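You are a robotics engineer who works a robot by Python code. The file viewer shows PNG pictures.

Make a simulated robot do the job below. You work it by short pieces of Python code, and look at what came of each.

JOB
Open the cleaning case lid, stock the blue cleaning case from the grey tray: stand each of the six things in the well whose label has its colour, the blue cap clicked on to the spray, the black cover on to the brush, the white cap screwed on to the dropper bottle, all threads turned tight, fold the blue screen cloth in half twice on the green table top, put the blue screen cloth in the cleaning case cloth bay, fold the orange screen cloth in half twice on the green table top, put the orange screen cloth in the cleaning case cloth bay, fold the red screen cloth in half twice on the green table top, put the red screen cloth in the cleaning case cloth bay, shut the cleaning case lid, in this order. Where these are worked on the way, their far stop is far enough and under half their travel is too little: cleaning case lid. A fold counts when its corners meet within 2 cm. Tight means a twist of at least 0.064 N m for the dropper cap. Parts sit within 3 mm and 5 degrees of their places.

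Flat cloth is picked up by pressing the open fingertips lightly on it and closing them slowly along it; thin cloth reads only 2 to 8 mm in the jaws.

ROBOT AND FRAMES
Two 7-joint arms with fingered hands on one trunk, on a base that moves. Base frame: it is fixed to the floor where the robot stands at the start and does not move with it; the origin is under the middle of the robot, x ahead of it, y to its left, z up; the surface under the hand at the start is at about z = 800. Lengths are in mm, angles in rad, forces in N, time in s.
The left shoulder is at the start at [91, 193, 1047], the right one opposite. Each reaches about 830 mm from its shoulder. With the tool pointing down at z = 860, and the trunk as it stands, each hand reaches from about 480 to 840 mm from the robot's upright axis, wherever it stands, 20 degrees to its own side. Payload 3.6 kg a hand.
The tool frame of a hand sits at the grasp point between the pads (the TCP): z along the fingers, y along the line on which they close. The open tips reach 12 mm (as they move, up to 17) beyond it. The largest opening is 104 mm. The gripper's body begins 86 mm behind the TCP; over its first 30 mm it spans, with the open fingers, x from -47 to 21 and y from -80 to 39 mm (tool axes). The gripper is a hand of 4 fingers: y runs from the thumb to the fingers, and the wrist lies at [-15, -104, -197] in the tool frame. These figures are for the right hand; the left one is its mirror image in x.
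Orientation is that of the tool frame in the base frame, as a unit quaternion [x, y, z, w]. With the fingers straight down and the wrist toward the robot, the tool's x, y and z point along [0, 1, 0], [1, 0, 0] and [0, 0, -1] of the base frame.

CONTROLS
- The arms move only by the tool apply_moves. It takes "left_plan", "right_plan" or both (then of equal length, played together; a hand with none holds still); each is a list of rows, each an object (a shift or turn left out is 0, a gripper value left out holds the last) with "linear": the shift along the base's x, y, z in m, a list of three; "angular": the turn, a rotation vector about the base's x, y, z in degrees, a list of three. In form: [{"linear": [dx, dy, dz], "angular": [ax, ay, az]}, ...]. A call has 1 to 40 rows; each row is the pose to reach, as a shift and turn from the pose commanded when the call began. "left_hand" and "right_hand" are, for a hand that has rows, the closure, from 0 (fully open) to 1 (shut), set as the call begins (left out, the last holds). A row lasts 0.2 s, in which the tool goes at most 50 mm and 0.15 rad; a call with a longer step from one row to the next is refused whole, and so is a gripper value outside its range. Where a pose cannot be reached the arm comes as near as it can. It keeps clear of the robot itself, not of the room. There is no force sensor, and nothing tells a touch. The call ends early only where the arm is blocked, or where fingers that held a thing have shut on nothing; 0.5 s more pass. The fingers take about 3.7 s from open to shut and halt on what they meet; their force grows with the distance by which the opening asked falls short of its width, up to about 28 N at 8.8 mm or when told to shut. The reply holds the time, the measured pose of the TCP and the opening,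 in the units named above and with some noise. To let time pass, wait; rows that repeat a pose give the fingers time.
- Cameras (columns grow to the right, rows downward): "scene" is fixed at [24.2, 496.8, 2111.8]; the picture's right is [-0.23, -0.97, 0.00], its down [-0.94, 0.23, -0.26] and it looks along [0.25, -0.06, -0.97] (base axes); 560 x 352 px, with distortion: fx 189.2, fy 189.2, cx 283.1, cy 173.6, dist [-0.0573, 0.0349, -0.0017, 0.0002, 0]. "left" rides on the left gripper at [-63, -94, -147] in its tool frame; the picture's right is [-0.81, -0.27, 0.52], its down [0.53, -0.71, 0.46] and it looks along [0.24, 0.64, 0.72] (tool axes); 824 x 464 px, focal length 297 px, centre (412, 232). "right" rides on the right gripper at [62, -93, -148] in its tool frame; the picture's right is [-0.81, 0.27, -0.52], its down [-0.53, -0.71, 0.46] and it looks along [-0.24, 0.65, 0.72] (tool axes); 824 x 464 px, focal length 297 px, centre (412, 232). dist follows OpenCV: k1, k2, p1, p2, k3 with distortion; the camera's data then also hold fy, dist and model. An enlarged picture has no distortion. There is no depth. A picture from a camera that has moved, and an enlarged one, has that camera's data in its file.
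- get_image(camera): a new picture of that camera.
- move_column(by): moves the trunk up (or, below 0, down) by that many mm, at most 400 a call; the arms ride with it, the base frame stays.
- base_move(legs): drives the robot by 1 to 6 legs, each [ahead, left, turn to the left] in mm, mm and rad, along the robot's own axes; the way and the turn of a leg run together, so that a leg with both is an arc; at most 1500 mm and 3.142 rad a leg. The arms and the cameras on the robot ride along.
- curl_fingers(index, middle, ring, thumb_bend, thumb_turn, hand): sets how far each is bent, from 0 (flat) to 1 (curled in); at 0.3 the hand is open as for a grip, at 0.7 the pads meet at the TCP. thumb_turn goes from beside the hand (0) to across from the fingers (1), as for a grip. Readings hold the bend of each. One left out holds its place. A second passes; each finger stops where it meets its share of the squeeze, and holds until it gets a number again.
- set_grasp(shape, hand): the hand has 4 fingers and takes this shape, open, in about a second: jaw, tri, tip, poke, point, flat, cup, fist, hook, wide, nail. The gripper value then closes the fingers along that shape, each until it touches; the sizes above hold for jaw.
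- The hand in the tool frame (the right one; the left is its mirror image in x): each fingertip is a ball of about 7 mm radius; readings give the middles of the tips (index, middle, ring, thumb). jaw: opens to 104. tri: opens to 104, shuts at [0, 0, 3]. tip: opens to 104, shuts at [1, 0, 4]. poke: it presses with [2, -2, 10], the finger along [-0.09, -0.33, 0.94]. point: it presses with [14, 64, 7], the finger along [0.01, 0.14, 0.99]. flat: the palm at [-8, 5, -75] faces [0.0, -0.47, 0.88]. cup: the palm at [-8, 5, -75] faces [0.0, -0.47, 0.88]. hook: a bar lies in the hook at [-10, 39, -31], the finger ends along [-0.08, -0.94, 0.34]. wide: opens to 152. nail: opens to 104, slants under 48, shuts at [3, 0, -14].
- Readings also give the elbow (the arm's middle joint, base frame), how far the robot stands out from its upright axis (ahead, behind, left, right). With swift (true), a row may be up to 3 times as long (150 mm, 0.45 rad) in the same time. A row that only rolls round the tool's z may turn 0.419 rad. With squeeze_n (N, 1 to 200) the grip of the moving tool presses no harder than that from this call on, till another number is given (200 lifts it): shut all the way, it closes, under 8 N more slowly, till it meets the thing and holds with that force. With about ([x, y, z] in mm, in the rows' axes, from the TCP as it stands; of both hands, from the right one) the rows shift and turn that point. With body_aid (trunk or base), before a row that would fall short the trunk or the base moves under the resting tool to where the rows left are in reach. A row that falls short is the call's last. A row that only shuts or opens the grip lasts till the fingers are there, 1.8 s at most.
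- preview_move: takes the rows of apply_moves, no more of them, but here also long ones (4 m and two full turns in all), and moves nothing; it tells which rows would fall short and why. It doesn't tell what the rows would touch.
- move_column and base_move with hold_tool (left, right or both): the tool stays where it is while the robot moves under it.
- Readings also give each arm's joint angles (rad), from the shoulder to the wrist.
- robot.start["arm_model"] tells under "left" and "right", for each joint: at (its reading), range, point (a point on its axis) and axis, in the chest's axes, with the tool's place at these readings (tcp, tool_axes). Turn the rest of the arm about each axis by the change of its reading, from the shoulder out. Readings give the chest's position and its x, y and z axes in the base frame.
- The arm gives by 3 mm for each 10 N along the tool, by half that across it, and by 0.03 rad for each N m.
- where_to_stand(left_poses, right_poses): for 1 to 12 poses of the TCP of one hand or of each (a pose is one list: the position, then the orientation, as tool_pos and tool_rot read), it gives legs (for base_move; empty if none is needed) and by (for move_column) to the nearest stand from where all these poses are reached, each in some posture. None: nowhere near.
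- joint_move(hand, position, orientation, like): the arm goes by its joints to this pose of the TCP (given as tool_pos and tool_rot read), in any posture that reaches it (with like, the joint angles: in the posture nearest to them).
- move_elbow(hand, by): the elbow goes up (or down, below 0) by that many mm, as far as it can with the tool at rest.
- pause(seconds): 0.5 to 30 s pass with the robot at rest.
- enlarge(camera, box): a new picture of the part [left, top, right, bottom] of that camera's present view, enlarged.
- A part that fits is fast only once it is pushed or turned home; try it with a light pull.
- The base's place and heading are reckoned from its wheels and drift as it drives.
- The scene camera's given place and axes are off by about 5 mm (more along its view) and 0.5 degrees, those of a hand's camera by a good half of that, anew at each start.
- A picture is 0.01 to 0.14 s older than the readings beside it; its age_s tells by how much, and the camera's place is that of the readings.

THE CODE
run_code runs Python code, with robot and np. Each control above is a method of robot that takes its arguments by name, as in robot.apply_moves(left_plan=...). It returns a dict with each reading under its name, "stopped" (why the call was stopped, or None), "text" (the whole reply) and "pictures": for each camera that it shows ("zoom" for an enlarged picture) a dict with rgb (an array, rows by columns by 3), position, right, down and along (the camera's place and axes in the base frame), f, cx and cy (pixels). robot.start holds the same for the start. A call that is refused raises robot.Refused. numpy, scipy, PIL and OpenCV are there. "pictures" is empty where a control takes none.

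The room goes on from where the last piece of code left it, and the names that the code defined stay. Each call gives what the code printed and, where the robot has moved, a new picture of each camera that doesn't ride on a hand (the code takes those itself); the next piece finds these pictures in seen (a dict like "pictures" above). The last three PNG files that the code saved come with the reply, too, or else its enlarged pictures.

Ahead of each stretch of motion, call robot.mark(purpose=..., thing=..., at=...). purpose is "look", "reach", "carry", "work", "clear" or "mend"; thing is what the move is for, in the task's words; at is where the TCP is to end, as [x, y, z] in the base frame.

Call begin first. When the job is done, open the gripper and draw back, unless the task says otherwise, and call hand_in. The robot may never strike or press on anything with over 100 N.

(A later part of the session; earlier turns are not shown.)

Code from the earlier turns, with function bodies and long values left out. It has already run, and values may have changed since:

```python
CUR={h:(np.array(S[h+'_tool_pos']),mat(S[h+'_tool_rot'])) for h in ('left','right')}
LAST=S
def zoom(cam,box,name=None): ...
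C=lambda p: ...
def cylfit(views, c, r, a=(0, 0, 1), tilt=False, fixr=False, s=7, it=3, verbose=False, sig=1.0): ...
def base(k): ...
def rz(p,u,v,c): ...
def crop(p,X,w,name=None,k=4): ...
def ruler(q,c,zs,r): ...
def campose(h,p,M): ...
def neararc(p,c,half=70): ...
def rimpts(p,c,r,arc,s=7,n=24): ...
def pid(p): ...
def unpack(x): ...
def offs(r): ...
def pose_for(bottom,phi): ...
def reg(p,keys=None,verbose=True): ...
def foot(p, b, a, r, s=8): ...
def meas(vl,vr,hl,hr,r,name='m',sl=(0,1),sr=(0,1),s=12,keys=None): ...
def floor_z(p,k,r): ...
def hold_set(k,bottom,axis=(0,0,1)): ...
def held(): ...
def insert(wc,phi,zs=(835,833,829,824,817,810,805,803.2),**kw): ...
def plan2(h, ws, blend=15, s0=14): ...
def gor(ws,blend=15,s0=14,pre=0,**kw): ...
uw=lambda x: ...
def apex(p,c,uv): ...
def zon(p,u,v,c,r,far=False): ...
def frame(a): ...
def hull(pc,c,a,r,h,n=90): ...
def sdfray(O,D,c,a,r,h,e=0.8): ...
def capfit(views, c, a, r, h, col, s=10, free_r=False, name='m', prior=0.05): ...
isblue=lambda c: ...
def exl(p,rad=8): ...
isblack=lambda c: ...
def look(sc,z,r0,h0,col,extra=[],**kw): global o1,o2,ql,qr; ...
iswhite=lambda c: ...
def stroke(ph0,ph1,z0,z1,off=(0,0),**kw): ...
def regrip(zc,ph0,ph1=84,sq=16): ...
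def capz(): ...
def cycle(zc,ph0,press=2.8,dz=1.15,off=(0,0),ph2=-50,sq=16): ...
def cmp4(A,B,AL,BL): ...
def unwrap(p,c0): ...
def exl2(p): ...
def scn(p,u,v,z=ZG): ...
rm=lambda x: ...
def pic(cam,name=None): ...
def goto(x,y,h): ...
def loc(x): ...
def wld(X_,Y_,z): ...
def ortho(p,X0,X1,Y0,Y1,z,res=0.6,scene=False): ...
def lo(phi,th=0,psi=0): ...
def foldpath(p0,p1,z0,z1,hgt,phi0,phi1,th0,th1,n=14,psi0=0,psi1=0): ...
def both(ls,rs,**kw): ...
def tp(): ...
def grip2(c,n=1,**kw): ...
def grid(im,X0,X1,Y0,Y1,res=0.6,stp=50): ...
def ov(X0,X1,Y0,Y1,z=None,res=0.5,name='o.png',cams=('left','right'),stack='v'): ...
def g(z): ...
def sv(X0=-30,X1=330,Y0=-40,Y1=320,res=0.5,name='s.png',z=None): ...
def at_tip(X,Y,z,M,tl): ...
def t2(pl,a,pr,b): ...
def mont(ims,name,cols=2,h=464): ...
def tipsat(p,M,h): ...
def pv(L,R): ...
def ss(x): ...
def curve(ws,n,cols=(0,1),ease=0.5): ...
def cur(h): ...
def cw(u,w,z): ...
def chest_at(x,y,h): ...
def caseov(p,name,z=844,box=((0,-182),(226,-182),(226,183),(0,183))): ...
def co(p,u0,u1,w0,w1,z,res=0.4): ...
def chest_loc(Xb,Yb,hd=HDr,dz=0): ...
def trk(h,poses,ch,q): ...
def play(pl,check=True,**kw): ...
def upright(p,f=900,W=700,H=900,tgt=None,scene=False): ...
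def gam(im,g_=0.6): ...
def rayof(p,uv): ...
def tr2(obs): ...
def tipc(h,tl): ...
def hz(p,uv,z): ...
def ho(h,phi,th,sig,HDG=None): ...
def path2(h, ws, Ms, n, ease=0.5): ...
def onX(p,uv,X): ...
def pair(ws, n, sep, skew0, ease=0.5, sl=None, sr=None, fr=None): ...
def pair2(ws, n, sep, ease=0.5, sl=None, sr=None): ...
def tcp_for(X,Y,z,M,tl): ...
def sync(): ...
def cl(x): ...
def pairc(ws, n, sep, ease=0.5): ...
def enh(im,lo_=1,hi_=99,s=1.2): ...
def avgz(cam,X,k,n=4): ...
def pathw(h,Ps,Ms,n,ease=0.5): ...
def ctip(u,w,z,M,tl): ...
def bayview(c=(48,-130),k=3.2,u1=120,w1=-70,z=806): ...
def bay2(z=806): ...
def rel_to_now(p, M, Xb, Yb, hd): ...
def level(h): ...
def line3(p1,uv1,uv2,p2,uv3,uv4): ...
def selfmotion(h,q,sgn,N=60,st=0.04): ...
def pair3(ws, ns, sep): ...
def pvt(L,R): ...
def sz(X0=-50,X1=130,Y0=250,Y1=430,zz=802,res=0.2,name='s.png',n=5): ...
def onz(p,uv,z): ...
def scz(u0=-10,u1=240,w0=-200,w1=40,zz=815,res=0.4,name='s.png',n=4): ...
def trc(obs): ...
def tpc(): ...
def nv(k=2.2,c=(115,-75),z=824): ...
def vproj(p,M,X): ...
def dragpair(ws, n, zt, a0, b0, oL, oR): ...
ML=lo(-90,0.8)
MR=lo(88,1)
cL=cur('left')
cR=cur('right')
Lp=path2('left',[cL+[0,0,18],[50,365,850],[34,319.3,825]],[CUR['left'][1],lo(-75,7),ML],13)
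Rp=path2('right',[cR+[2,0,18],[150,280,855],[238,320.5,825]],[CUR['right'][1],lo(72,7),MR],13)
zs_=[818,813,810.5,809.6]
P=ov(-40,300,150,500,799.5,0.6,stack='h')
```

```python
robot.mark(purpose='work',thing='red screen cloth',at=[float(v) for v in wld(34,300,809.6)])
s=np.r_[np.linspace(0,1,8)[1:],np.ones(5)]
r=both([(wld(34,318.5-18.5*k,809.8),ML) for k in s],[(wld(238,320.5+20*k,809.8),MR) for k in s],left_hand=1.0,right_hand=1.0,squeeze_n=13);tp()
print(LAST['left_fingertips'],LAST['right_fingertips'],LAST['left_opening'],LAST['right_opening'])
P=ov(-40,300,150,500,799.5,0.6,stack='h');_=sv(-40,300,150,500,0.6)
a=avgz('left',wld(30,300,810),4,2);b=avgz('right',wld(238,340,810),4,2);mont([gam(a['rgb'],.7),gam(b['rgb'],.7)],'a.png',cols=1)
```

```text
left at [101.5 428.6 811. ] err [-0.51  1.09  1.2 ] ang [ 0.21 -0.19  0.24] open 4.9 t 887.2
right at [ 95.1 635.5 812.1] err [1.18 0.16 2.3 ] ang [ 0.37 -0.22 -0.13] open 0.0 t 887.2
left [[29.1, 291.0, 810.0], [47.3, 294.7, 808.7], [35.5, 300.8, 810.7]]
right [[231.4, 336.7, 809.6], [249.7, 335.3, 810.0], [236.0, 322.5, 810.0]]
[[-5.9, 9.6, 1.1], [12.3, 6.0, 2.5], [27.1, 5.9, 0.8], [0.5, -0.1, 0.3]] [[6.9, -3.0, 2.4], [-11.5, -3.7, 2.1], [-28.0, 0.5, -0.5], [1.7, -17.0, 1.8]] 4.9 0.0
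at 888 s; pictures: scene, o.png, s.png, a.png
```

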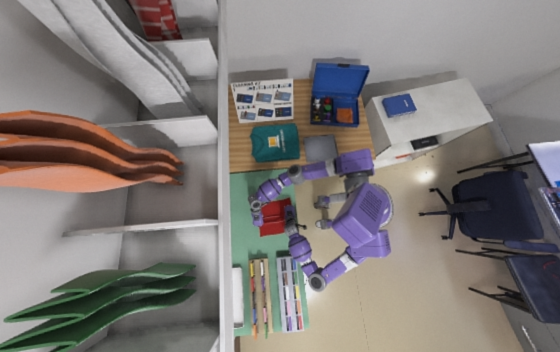

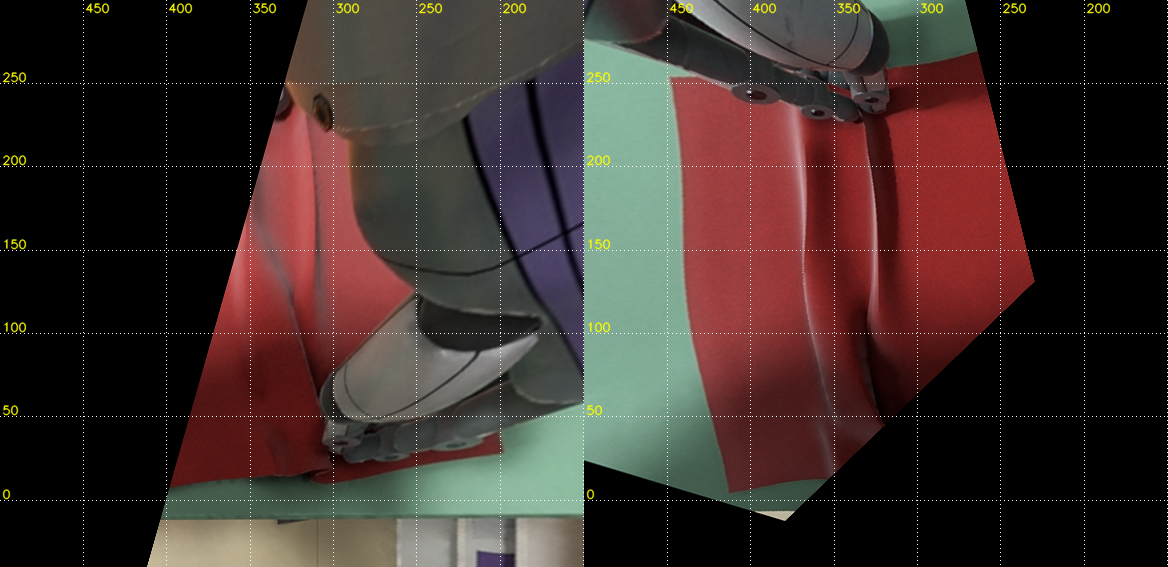

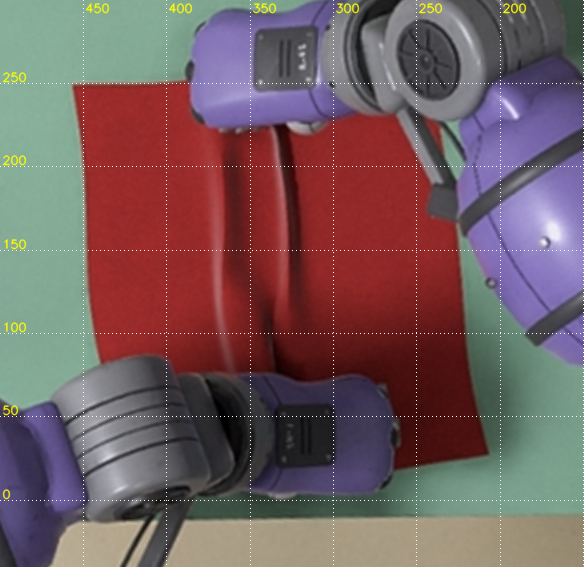

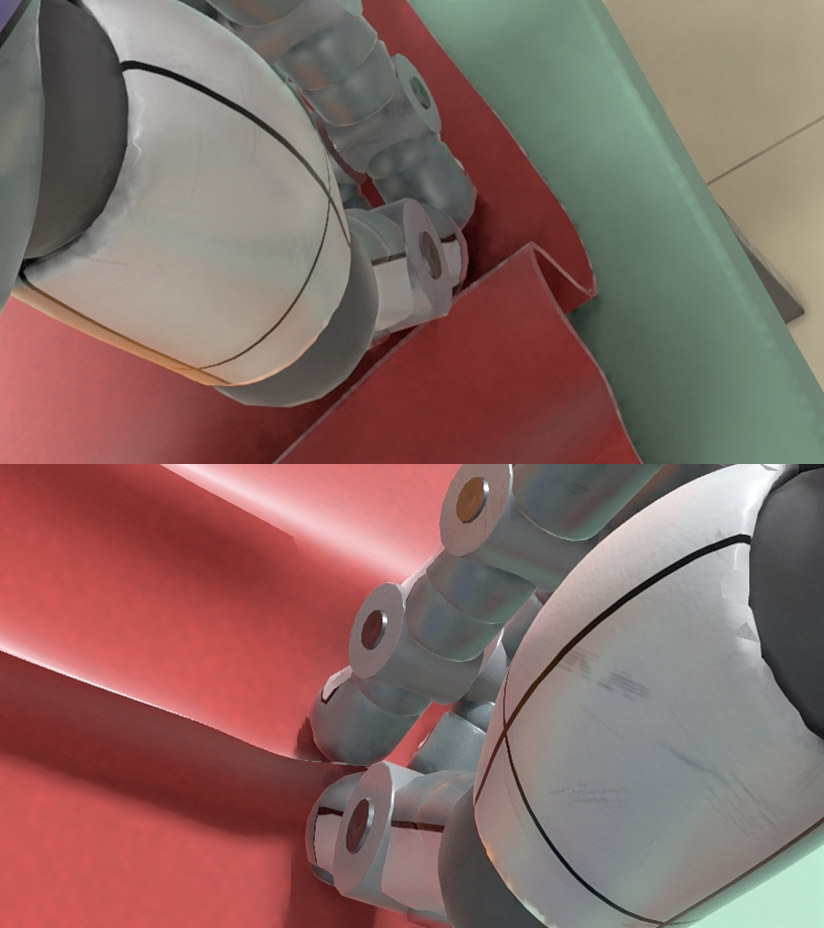

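```python
robot.mark(purpose='mend',thing='red screen cloth',at=[float(v) for v in wld(34,312,812)])
r=play({'left':[(wld(34,299,z),ML) for z in (816,825,833)]})
r=play({'left':[(wld(34,y,836),ML) for y in (301,304,307,310,312,313)]},left_hand=0.6);tp()
P=ov(-40,300,150,500,799.5,0.6,stack='h')
a=avgz('left',wld(30,312,805),3,2);b=avgz('right',wld(70,330,805),2.5,2);mont([gam(a['rgb'],.7),gam(b['rgb'],.7)],'a.png',cols=1)
```

```text
left at [102.3 427.3 832.2] err [-0.7  -0.06 -0.8 ] ang [ 0.05 -0.18  0.08] open 0.0 t 889.1
STOPPED stopped in row 3 (left hand): the held thing left the tool; the commanded pose is now the measured one time_s: 889.1
left_tool_pos: [102.3, 427.3, 832.2]
left_tool_rot: [0.76, 0.65, 0.006, 0.006]
left_opening: 0.0
left_shape: jaw
left_bend: [0.7, 0.71, 0.71, 0.7, 1.0]
left_fingertips: [[-5.5, 5.1, 4.0], [11.2, 1.8, 2.8], [27.6, 2.8, 1.2], [1.2, -2.5, 1.9]]
left_joint angles: [1.393, 0.696, -1.365, 1.972, 1.283, -0.932, -0.389]
left_elbow: [-282.0, 389.0, 1046.0]
right_tool_pos: [95.3, 635.4, 812.6]
left at [ 89.6 429.7 836. ] err [0.43 0.15 0.  ] ang [ 0.05 -0.18  0.08] open 42.1 t 890.9
left [[28.1, 284.8, 832.2], [45.4, 285.7, 832.4], [33.9, 340.6, 832.4]]
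right [[231.3, 336.4, 810.1], [249.9, 335.5, 810.5], [238.1, 322.0, 809.2]]
at 893 s; pictures: scene, o.png, a.png
```

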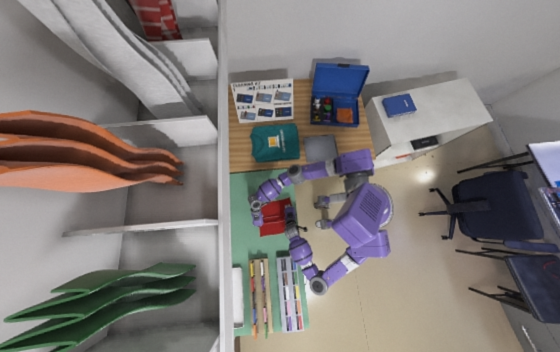

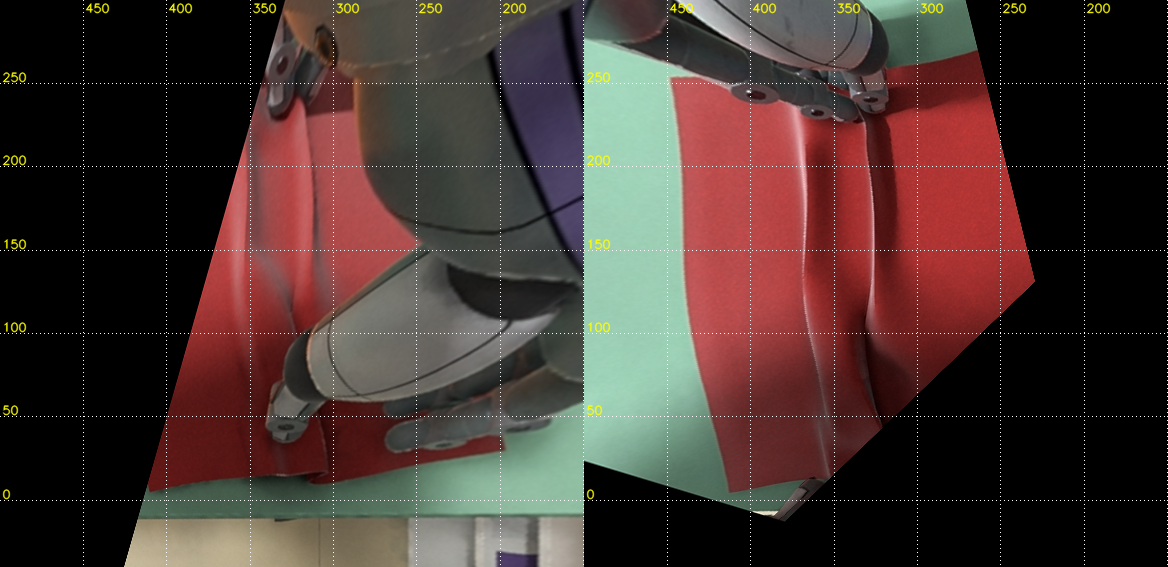

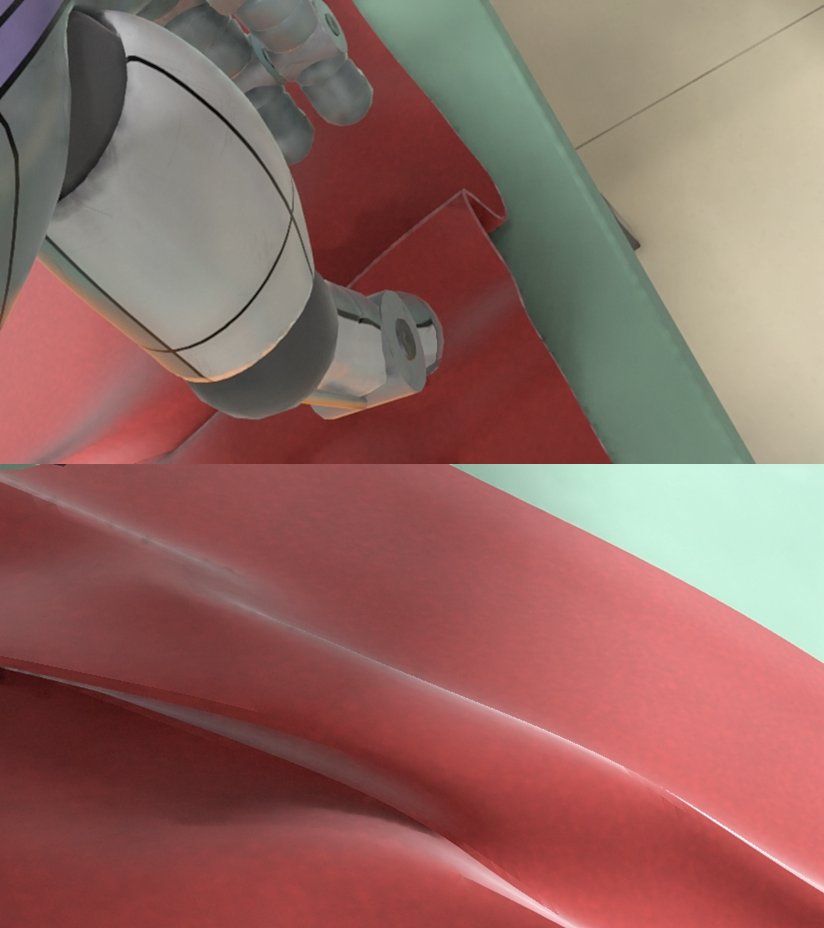

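```python
def onzl(p,uv,z):
    o,d=rayof(C(p),uv);q=o+d*(z-o[2])/d[2];return np.r_[loc(q),z].round(1)
for z in (800,803,806,810,814,818): print(z,'peak',onzl(a,(465,190),z),'fold',onzl(a,(505,218),z),'mid',onzl(a,(352,285),z),'k',onzl(a,(518,285),z))
print(np.r_[loc(a['position']),a['position'][2]])
```

```text
800 peak [ 16.8 303.8 800. ] fold [ 10.9 315.2 800. ] mid [ 52.5 310.8 800. ] k [ 14.6 330.5 800. ]
803 peak [ 16.  305.5 803. ] fold [ 10.2 316.7 803. ] mid [ 51.2 312.3 803. ] k [ 13.9 331.8 803. ]
806 peak [ 15.3 307.2 806. ] fold [  9.6 318.2 806. ] mid [ 49.9 313.9 806. ] k [ 13.2 333.  806. ]
810 peak [ 14.3 309.4 810. ] fold [  8.7 320.2 810. ] mid [ 48.1 316.  810. ] k [ 12.3 334.7 810. ]
814 peak [ 13.4 311.6 814. ] fold [  7.9 322.2 814. ] mid [ 46.4 318.1 814. ] k [ 11.4 336.3 814. ]
818 peak [ 12.4 313.9 818. ] fold [  7.  324.2 818. ] mid [ 44.7 320.1 818. ] k [ 10.5 338.  818. ]
[-29.55 408.41 981.7 ]
at 893 s; pictures: none, as the robot has not moved
```

```python
ML3=lo(-90,-2.5)
robot.mark(purpose='work',thing='red screen cloth',at=[float(v) for v in wld(36,318,812)])
r=play({'left':[(wld(35,315,829),lo(-90,-0.5)),(wld(36,317,821),lo(-90,-2)),(wld(36,318,815.5),ML3),(wld(36,318,813.3),ML3)]});tp()
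r=play({'left':[(wld(36,318,z),ML3) for z in (813.2,813,812.8,812.6)]},left_hand=0.78,squeeze_n=7);tp();print(LAST['left_fingertips'])
P=ov(-40,300,150,500,799.5,0.6,stack='h')
a=avgz('left',wld(30,315,805),3.5,2);b=avgz('right',wld(70,330,805),2.5,2);mont([gam(a['rgb'],.7),gam(b['rgb'],.7)],'a.png',cols=1)
```

```text
left at [ 85.1 432.  813.9] err [ 0.55 -0.3   0.6 ] ang [0.05 0.02 0.08] open 42.1 t 894.3
left [[30.1, 289.9, 809.9], [46.9, 290.7, 808.6], [35.5, 345.6, 812.0]]
right [[231.2, 336.3, 810.1], [249.8, 335.4, 810.5], [238.0, 321.9, 809.2]]
left at [ 85.3 432.  813. ] err [ 0.75 -0.3   0.4 ] ang [0.14 0.09 0.08] open 17.4 t 896.5
left [[29.8, 302.1, 809.3], [46.5, 304.7, 808.3], [35.7, 332.7, 812.0]]
right [[231.2, 336.3, 810.0], [249.8, 335.4, 810.4], [238.0, 321.9, 809.1]]
[[-6.0, 15.3, 3.0], [10.7, 12.7, 4.1], [26.5, 9.1, -0.6], [-0.1, -15.4, 1.7]]
at 898 s; pictures: scene, o.png, a.png
```

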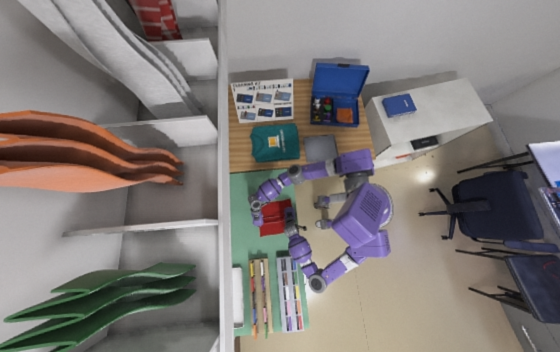

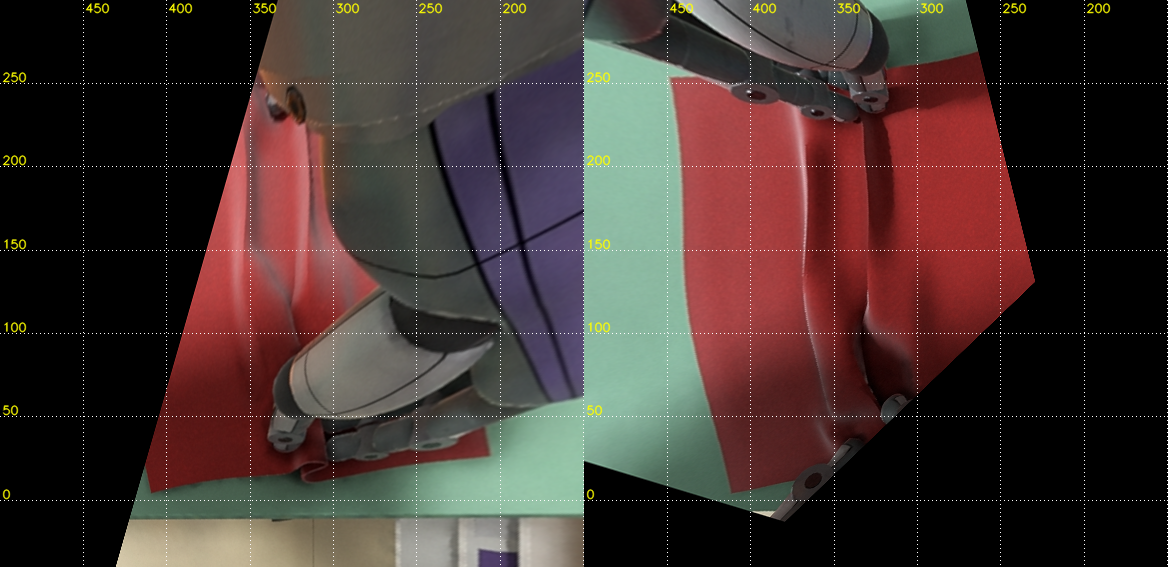

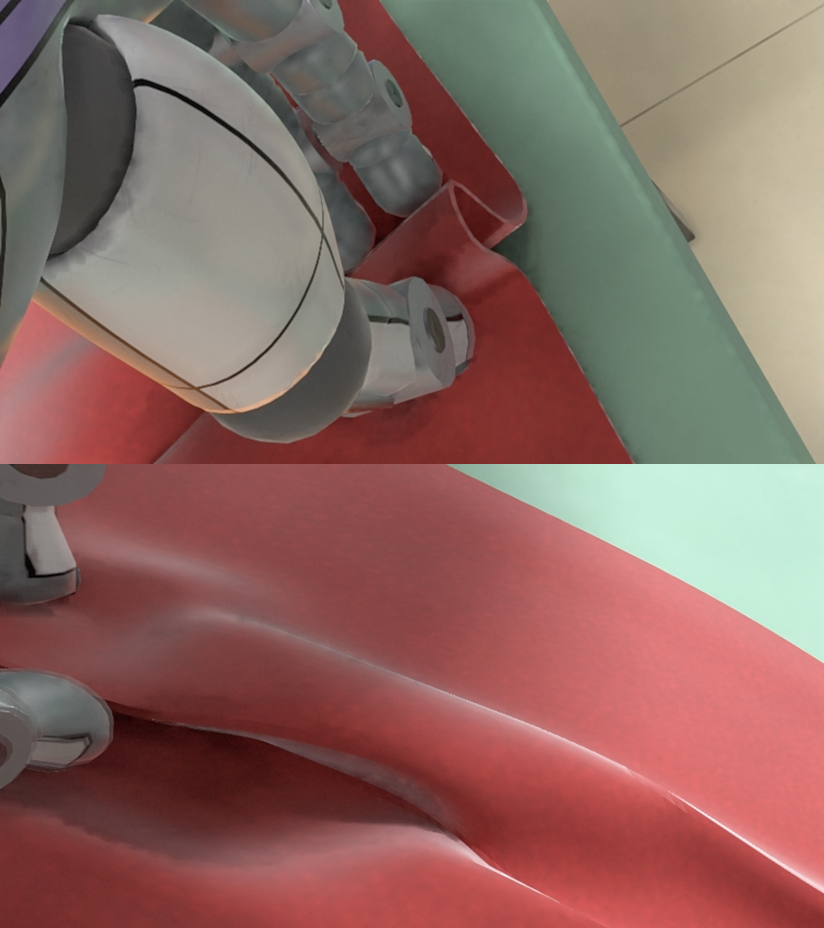

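```python
r=play({'left':[(wld(36,y,z),ML3) for y,z in [(319.5,812.5),(321.5,812.4),(323.5,812.3),(325,812.2),(326,812.2),(326,812.2),(326,812.2),(326,812.2),(326,812.2)]]},left_hand=1.0,squeeze_n=13);tp();print(LAST['left_fingertips'],LAST['left_opening'])
P=ov(-40,300,150,500,799.5,0.6,stack='h')
a=avgz('left',wld(30,322,805),3.5,2);b=avgz('right',wld(70,330,805),2.5,2);mont([gam(a['rgb'],.7),gam(b['rgb'],.7)],'a.png',cols=1)
```

```text
left at [ 77.9 432.6 813.8] err [ 1.25 -0.95  1.6 ] ang [-0.11  0.03  0.08] open 4.2 t 904.5
left [[30.0, 314.4, 808.7], [45.7, 319.5, 810.6], [33.4, 328.4, 812.8]]
right [[231.0, 336.4, 810.1], [249.6, 335.5, 810.5], [237.8, 322.5, 809.1]]
[[-5.3, 10.4, 4.7], [10.4, 5.3, 2.9], [26.3, 3.9, -0.2], [-1.8, -3.7, 1.2]] 4.2
at 905 s; pictures: scene, o.png, a.png
```

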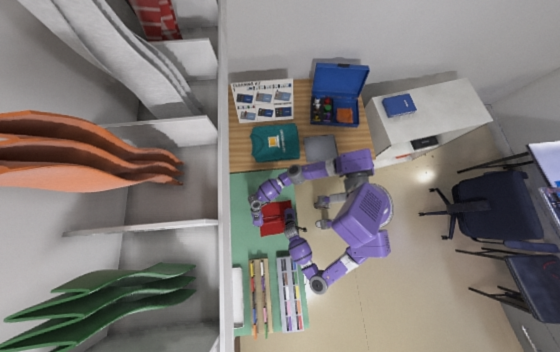

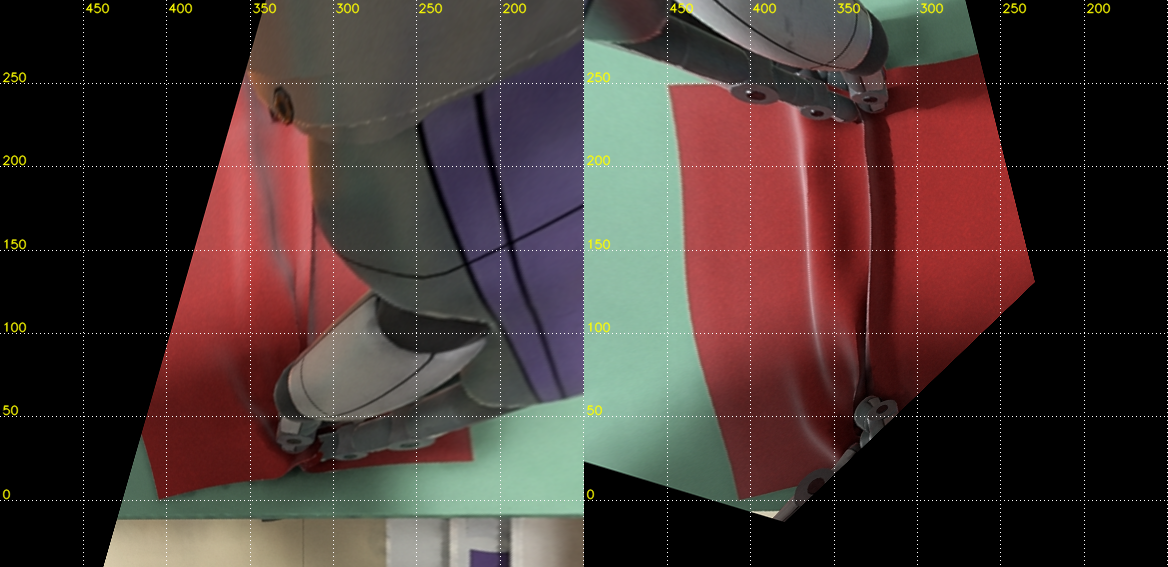

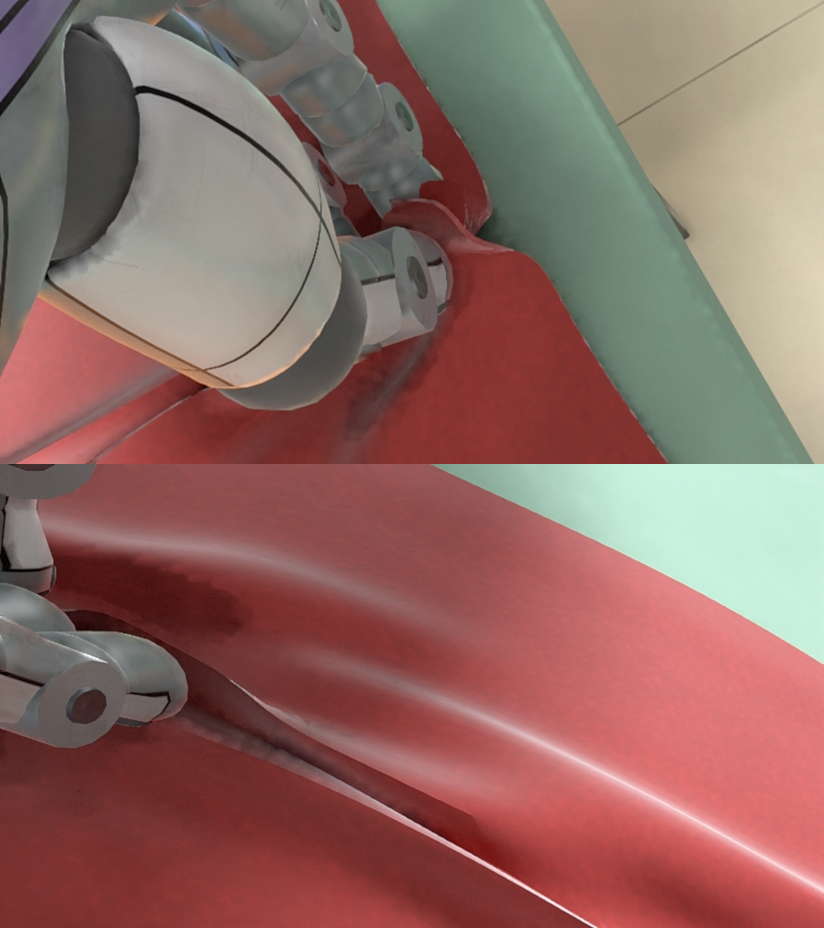

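```python
robot.mark(purpose='work',thing='red screen cloth',at=[float(v) for v in wld(20,385,945)])
Lp=path2('left',[[36,328,835],[35,350,895],[32,385,947]],[lo(-90,-1),lo(-90,0),lo(-90,0)],12)
Rp=path2('right',[[238,338,835],[237,355,895],[234,385,947]],[lo(88,1),lo(88,0),lo(88,0)],12)
print(pvt(Lp,Rp))
r=both(Lp,Rp);tp();print(LAST['left_fingertips'],LAST['right_fingertips'])
pl=pic('left');pr=pic('right');mont([gam(pl['rgb'],.8),gam(pr['rgb'],.8)],'a.png',cols=1)
```

```text
every row is in reach
left at [ 18.1 438.5 946.9] err [ 0.35 -0.33 -0.1 ] ang [ 0.01  0.16 -0.08] open 2.9 t 908.1
right at [ 50.2 638.6 949.7] err [0.85 0.25 2.7 ] ang [ 0.29 -0.35 -0.2 ] open 0.0 t 908.1
left [[25.1, 374.3, 943.0], [42.8, 381.6, 944.9], [29.9, 388.3, 945.7]]
right [[227.4, 381.4, 947.3], [245.3, 381.1, 946.4], [233.9, 367.8, 947.3]]
[[-6.6, 10.3, 3.9], [11.1, 3.0, 2.0], [27.1, 1.8, 0.5], [-1.8, -3.7, 1.2]] [[6.9, -3.0, 2.4], [-11.0, -2.7, 3.4], [-28.0, 0.5, -0.5], [-0.1, -16.4, 2.5]]
at 908 s; pictures: scene, a.png
```

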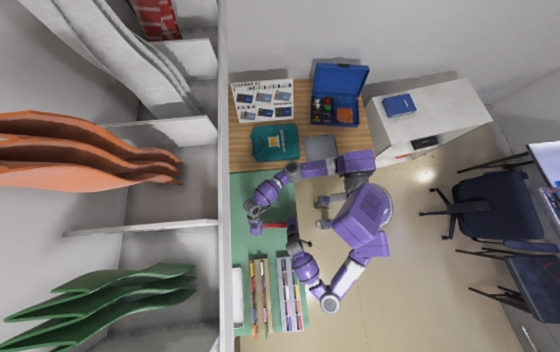

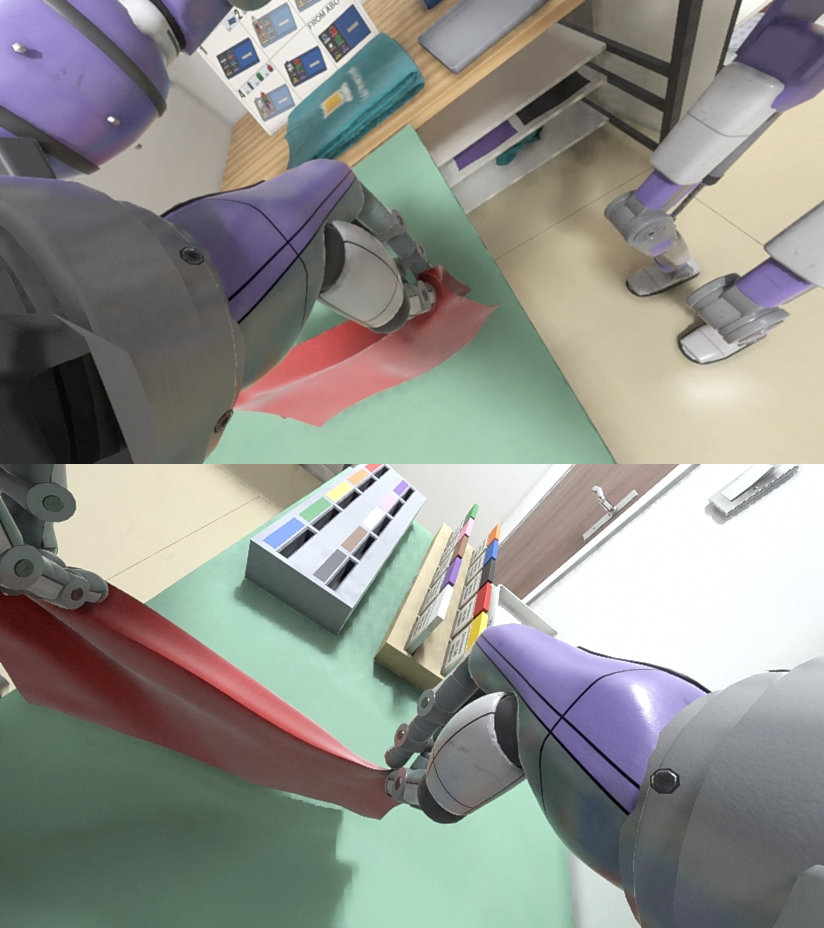

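```python
print(tr2([(C(pl),(470,290)),(C(pr),(30,702-464))]),tr2([(C(pl),(498,305)),(C(pr),(30,702-464))]))
for X_ in (220,240,260): print(onX(C(pl),(322,425),X_),onX(C(pr),(383,818-464),X_))
def laypair(ws,n,XL,XR,dY):
    Wc=curve(ws,n,cols=(0,1,2),ease=0.4);L=[];R=[]
    for dx,Y,z,s,k in Wc:
        L.append((wld(XL+dx,Y,z),lo(-90+4*k,-22*s)));R.append((wld(XR+dx,Y+dY*k,z),lo(88+4*k,30*s)))
    return L,R
ws=[[41,385,947,0,0],[16,396,942,0.05,0.6],[0,388,928,0.15,1],[0,355,907,0.4,1],[0,315,877,0.7,1],[0,287,846,0.9,1],[0,273,822,1,1]]
L,R=laypair(ws,24,-9,193,21)
print(pvt(L,R))
```

```text
(array([ 23.7, 352.4, 837. ]), array([3., 3.])) (array([  8.8, 362.1, 803.9]), array([1.1, 1.1]))
[220.  397.9 838.1] [220.  339.8 971.9]
[240.  391.6 817.2] [240.  355.1 924. ]
[260.  385.2 796.3] [260.  370.4 876.1]
every row is in reach
at 911 s; pictures: scene
```

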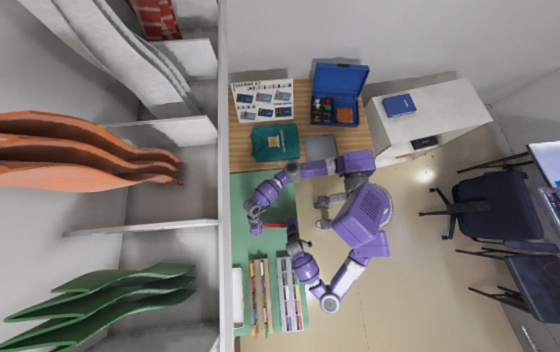

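```python
def laypair(ws,n,XL,XR,dY):
    Wc=curve(ws,n,cols=(0,1,2),ease=0.4);L=[];R=[]
    for dx,Y,z,s,k in Wc:
        L.append((wld(XL+dx,Y,z),lo(-90+7*k,-22*s)));R.append((wld(XR+dx,Y+dY*k,z),lo(88+3*k,30*s)))
    return L,R
ws=[[39,385,947,0,0],[16,388,952,0.05,0.6],[0,380,942,0.15,1],[0,347,916,0.4,1],[0,307,882,0.7,1],[0,280,847,0.9,1],[0,266,822,1,1]]
L,R=laypair(ws,24,-7,193,31)
print(pvt(L,R))
robot.mark(purpose='work',thing='red screen cloth',at=[float(v) for v in L[-1][0]])
r=both(L,R);tp()
P=ov(-80,280,220,480,801,0.6,stack='h');_=sv(-80,280,220,480,0.5)
mont([gam(P['left']['rgb'],.8),gam(P['right']['rgb'],.8)],'a.png',cols=1)
```

```text
every row is in reach
left at [129.4 382.1 821.7] err [ 0.22  0.4  -0.3 ] ang [-0.12 -0.24  0.12] open 2.6 t 916.4
right at [130.2 584.2 824.5] err [0.35 0.12 2.5 ] ang [ 0.41 -0.28 -0.43] open 0.0 t 916.4
left [[-12.5, 258.5, 814.7], [4.5, 266.5, 818.9], [-8.8, 269.5, 822.0]]
right [[184.4, 296.0, 822.0], [203.5, 296.7, 821.7], [193.0, 284.3, 815.8]]
at 916 s; pictures: scene, o.png, s.png, a.png
```

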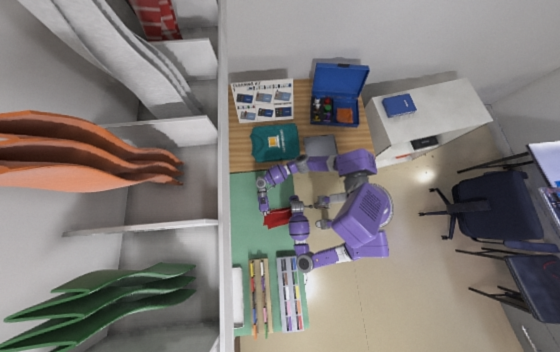

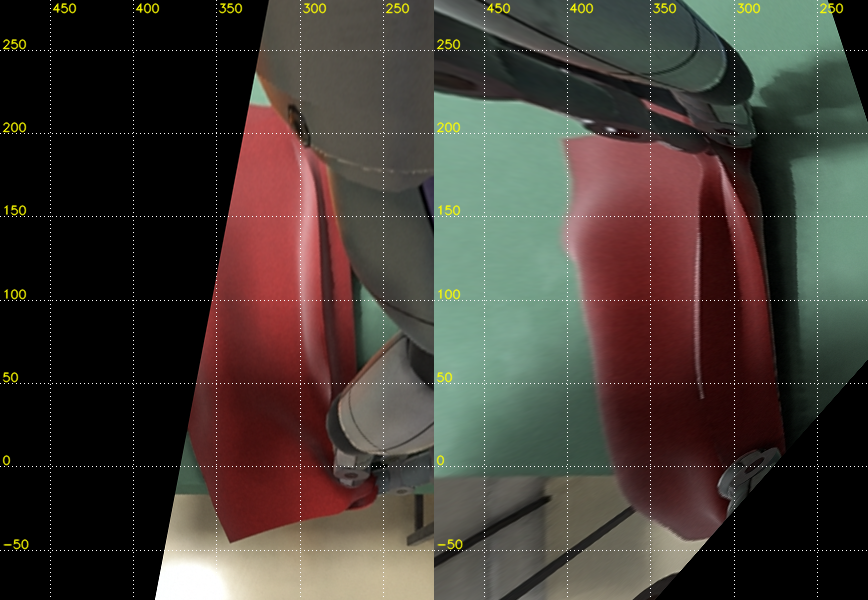

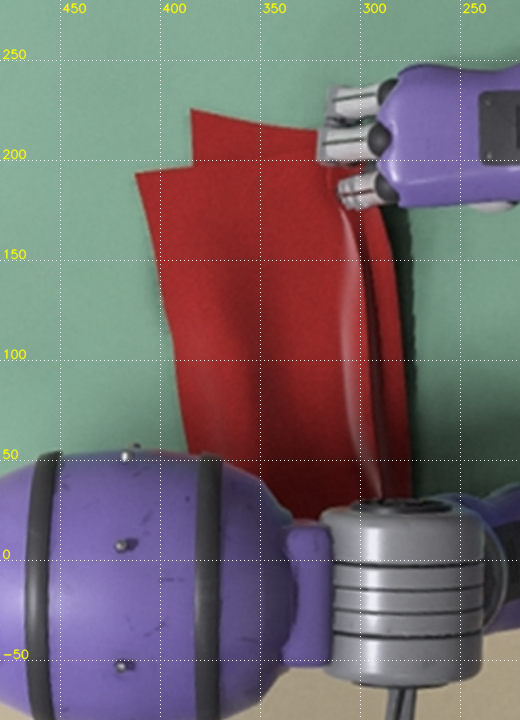

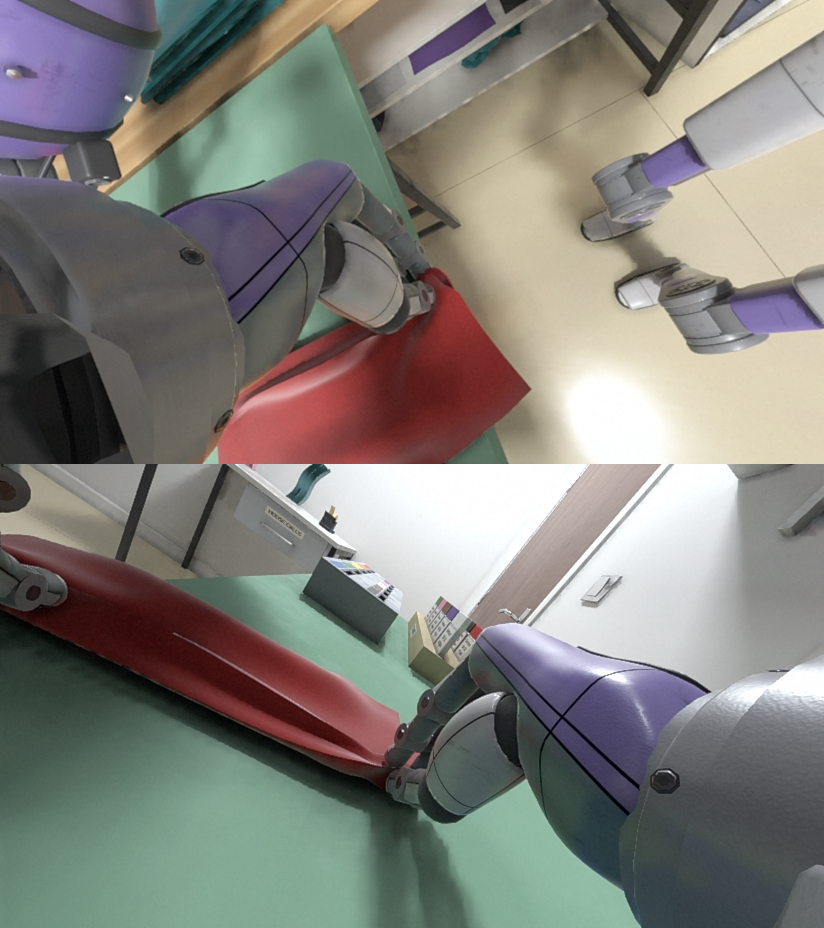

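```python
a=avgz('left',wld(-10,330,803),3,3);b=avgz('right',wld(40,320,805),3,3);mont([gam(a['rgb'],.6),gam(b['rgb'],.5)],'a.png',cols=1)
print(np.r_[loc(a['position']),a['position'][2]],np.r_[loc(b['position']),b['position'][2]])
_=sz(30,240,260,440,802,0.25)
```

```text
[-73.47 289.98 993.3 ] [131.91 141.98 906.  ]
at 916 s; pictures: a.png, s.png
```

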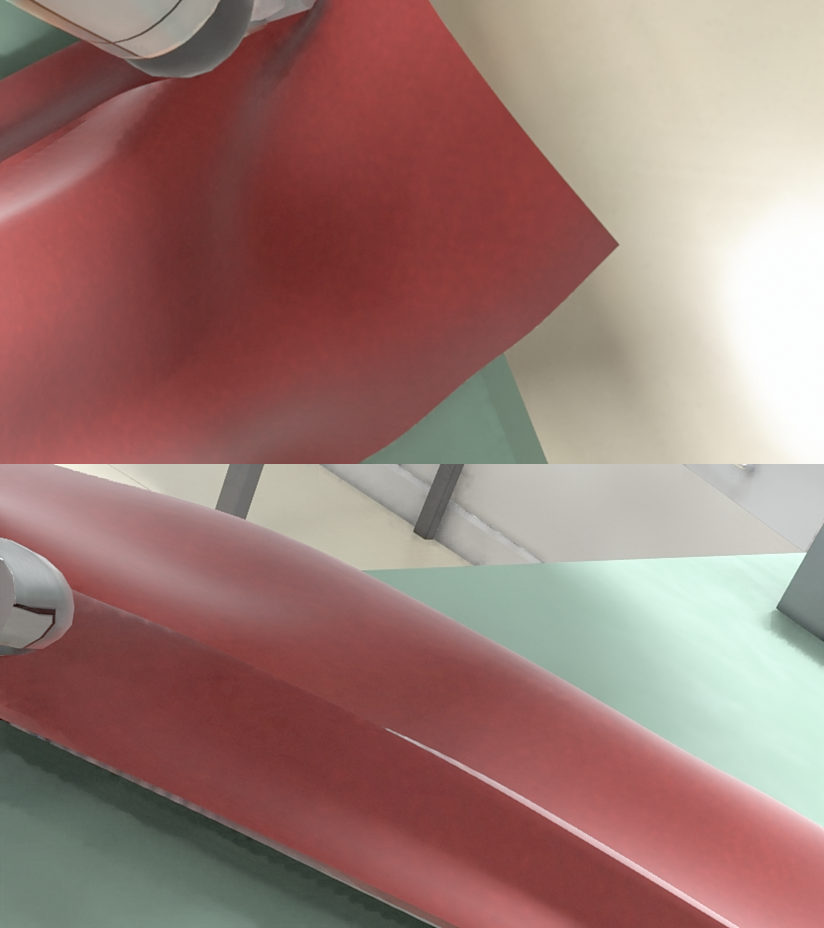

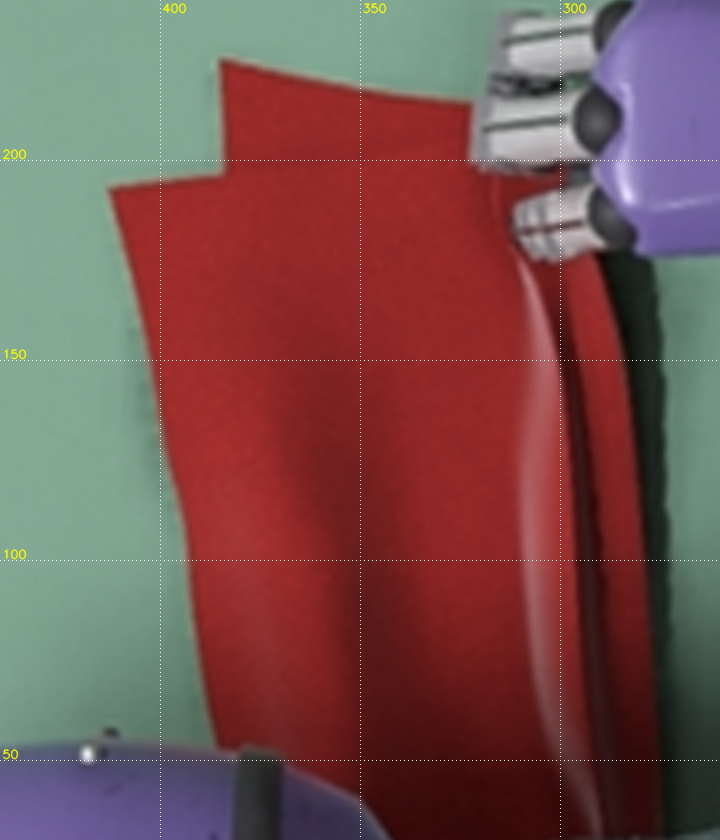

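```python
ws=[[0,266,822,1,1],[0,290,868,0.8,1],[3,335,920,0.4,1],[8,390,950,0.1,1],[8,432,949,0.1,1]]
L,R=laypair(ws,14,-8,194,31)
ws2=[[8,432,949,0.1,1],[6,418,939,0.15,1],[2,372,932,0.35,1],[0,326,912,0.6,1],[0,298,881,0.8,1],[0,278,847,0.93,1],[0,266,822,1,1]]
L2,R2=laypair(ws2,24,-8,194,31)
print(pvt(L+L2,R+R2))
robot.mark(purpose='mend',thing='red screen cloth',at=[float(v) for v in L2[-1][0]])
r=both(L+L2[:11],R+R2[:11]);tp()
pl=pic('left');pr=pic('right');mont([gam(pl['rgb'],.8),gam(pr['rgb'],.8)],'a.png',cols=1);_=sv(-80,280,220,480,0.5)
```

```text
every row is in reach
left at [ 58.6 392.3 919.1] err [0.14 0.19 0.2 ] ang [ 0.45  0.   -0.  ] open 2.6 t 921.9
right at [ 61.1 597.  921.3] err [1.66 0.53 2.4 ] ang [ 0.23 -0.06 -0.3 ] open 0.0 t 921.9
left [[-13.7, 327.7, 913.3], [3.6, 337.5, 916.6], [-9.8, 341.0, 918.7]]
right [[186.2, 365.7, 919.1], [205.3, 366.3, 918.5], [196.5, 353.1, 915.2]]
at 923 s; pictures: scene, a.png, s.png
```

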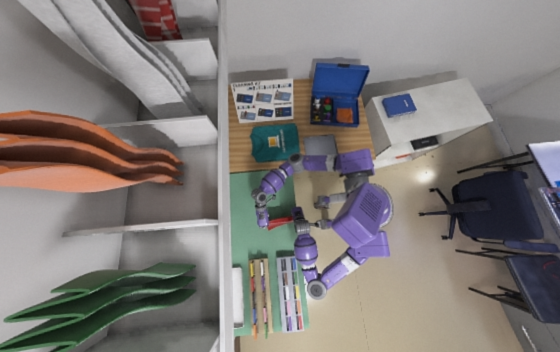

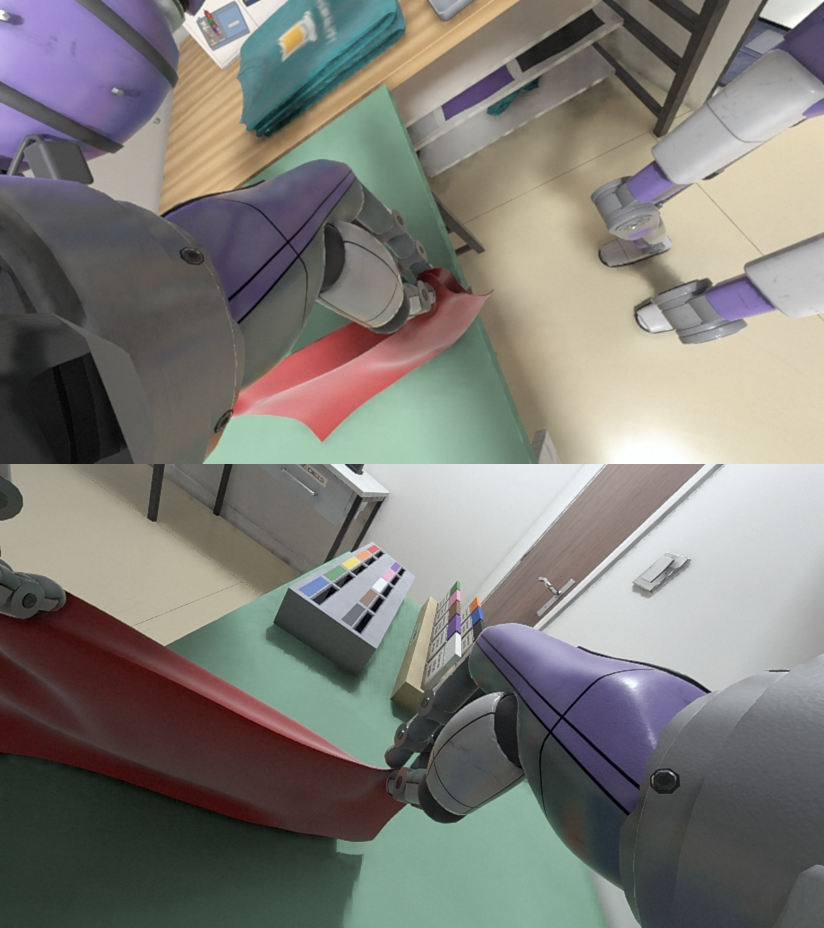

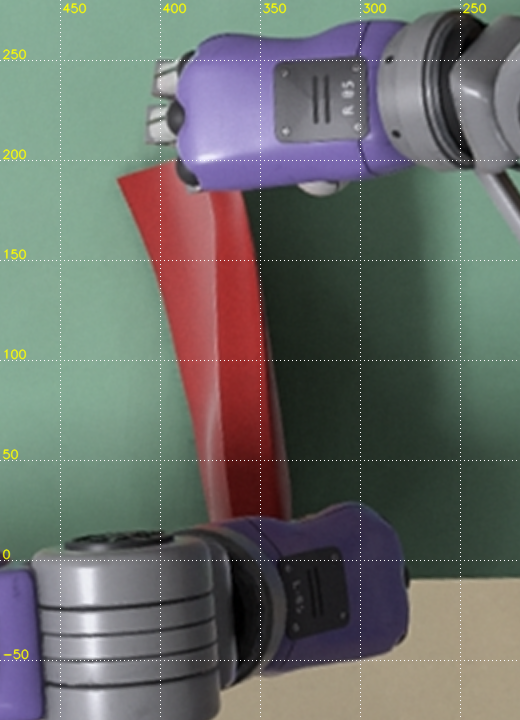

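```python
a=zoom('left',[380,240,556,339]);b=zoom('right',[0,200,330,386]);mont([gam(a['rgb'],.7),gam(b['rgb'],.45)],'a.png',cols=1)
for z in (790,800,810,820): print(onzl(pl,(492,290),z),onzl(pl,(470,293),z))
for uv in [(0,291),(60,297),(130,325),(200,350),(280,368),(340,376)]: print(onzl(pr,uv,801))
```

```text
[-32.3 329.3 790. ] [-10.7 323.8 790. ]
[-33.9 331.3 800. ] [-13. 326. 800.]
[-35.4 333.3 810. ] [-15.3 328.2 810. ]
[-37.  335.4 820. ] [-17.6 330.4 820. ]
[  6.5 326.8 801. ]
[ 27.2 336.4 801. ]
[ 65.9 338.5 801. ]
[108.4 342.5 801. ]
[161.2 354.5 801. ]
[207.6 369.4 801. ]
at 923 s; pictures: a.png
```

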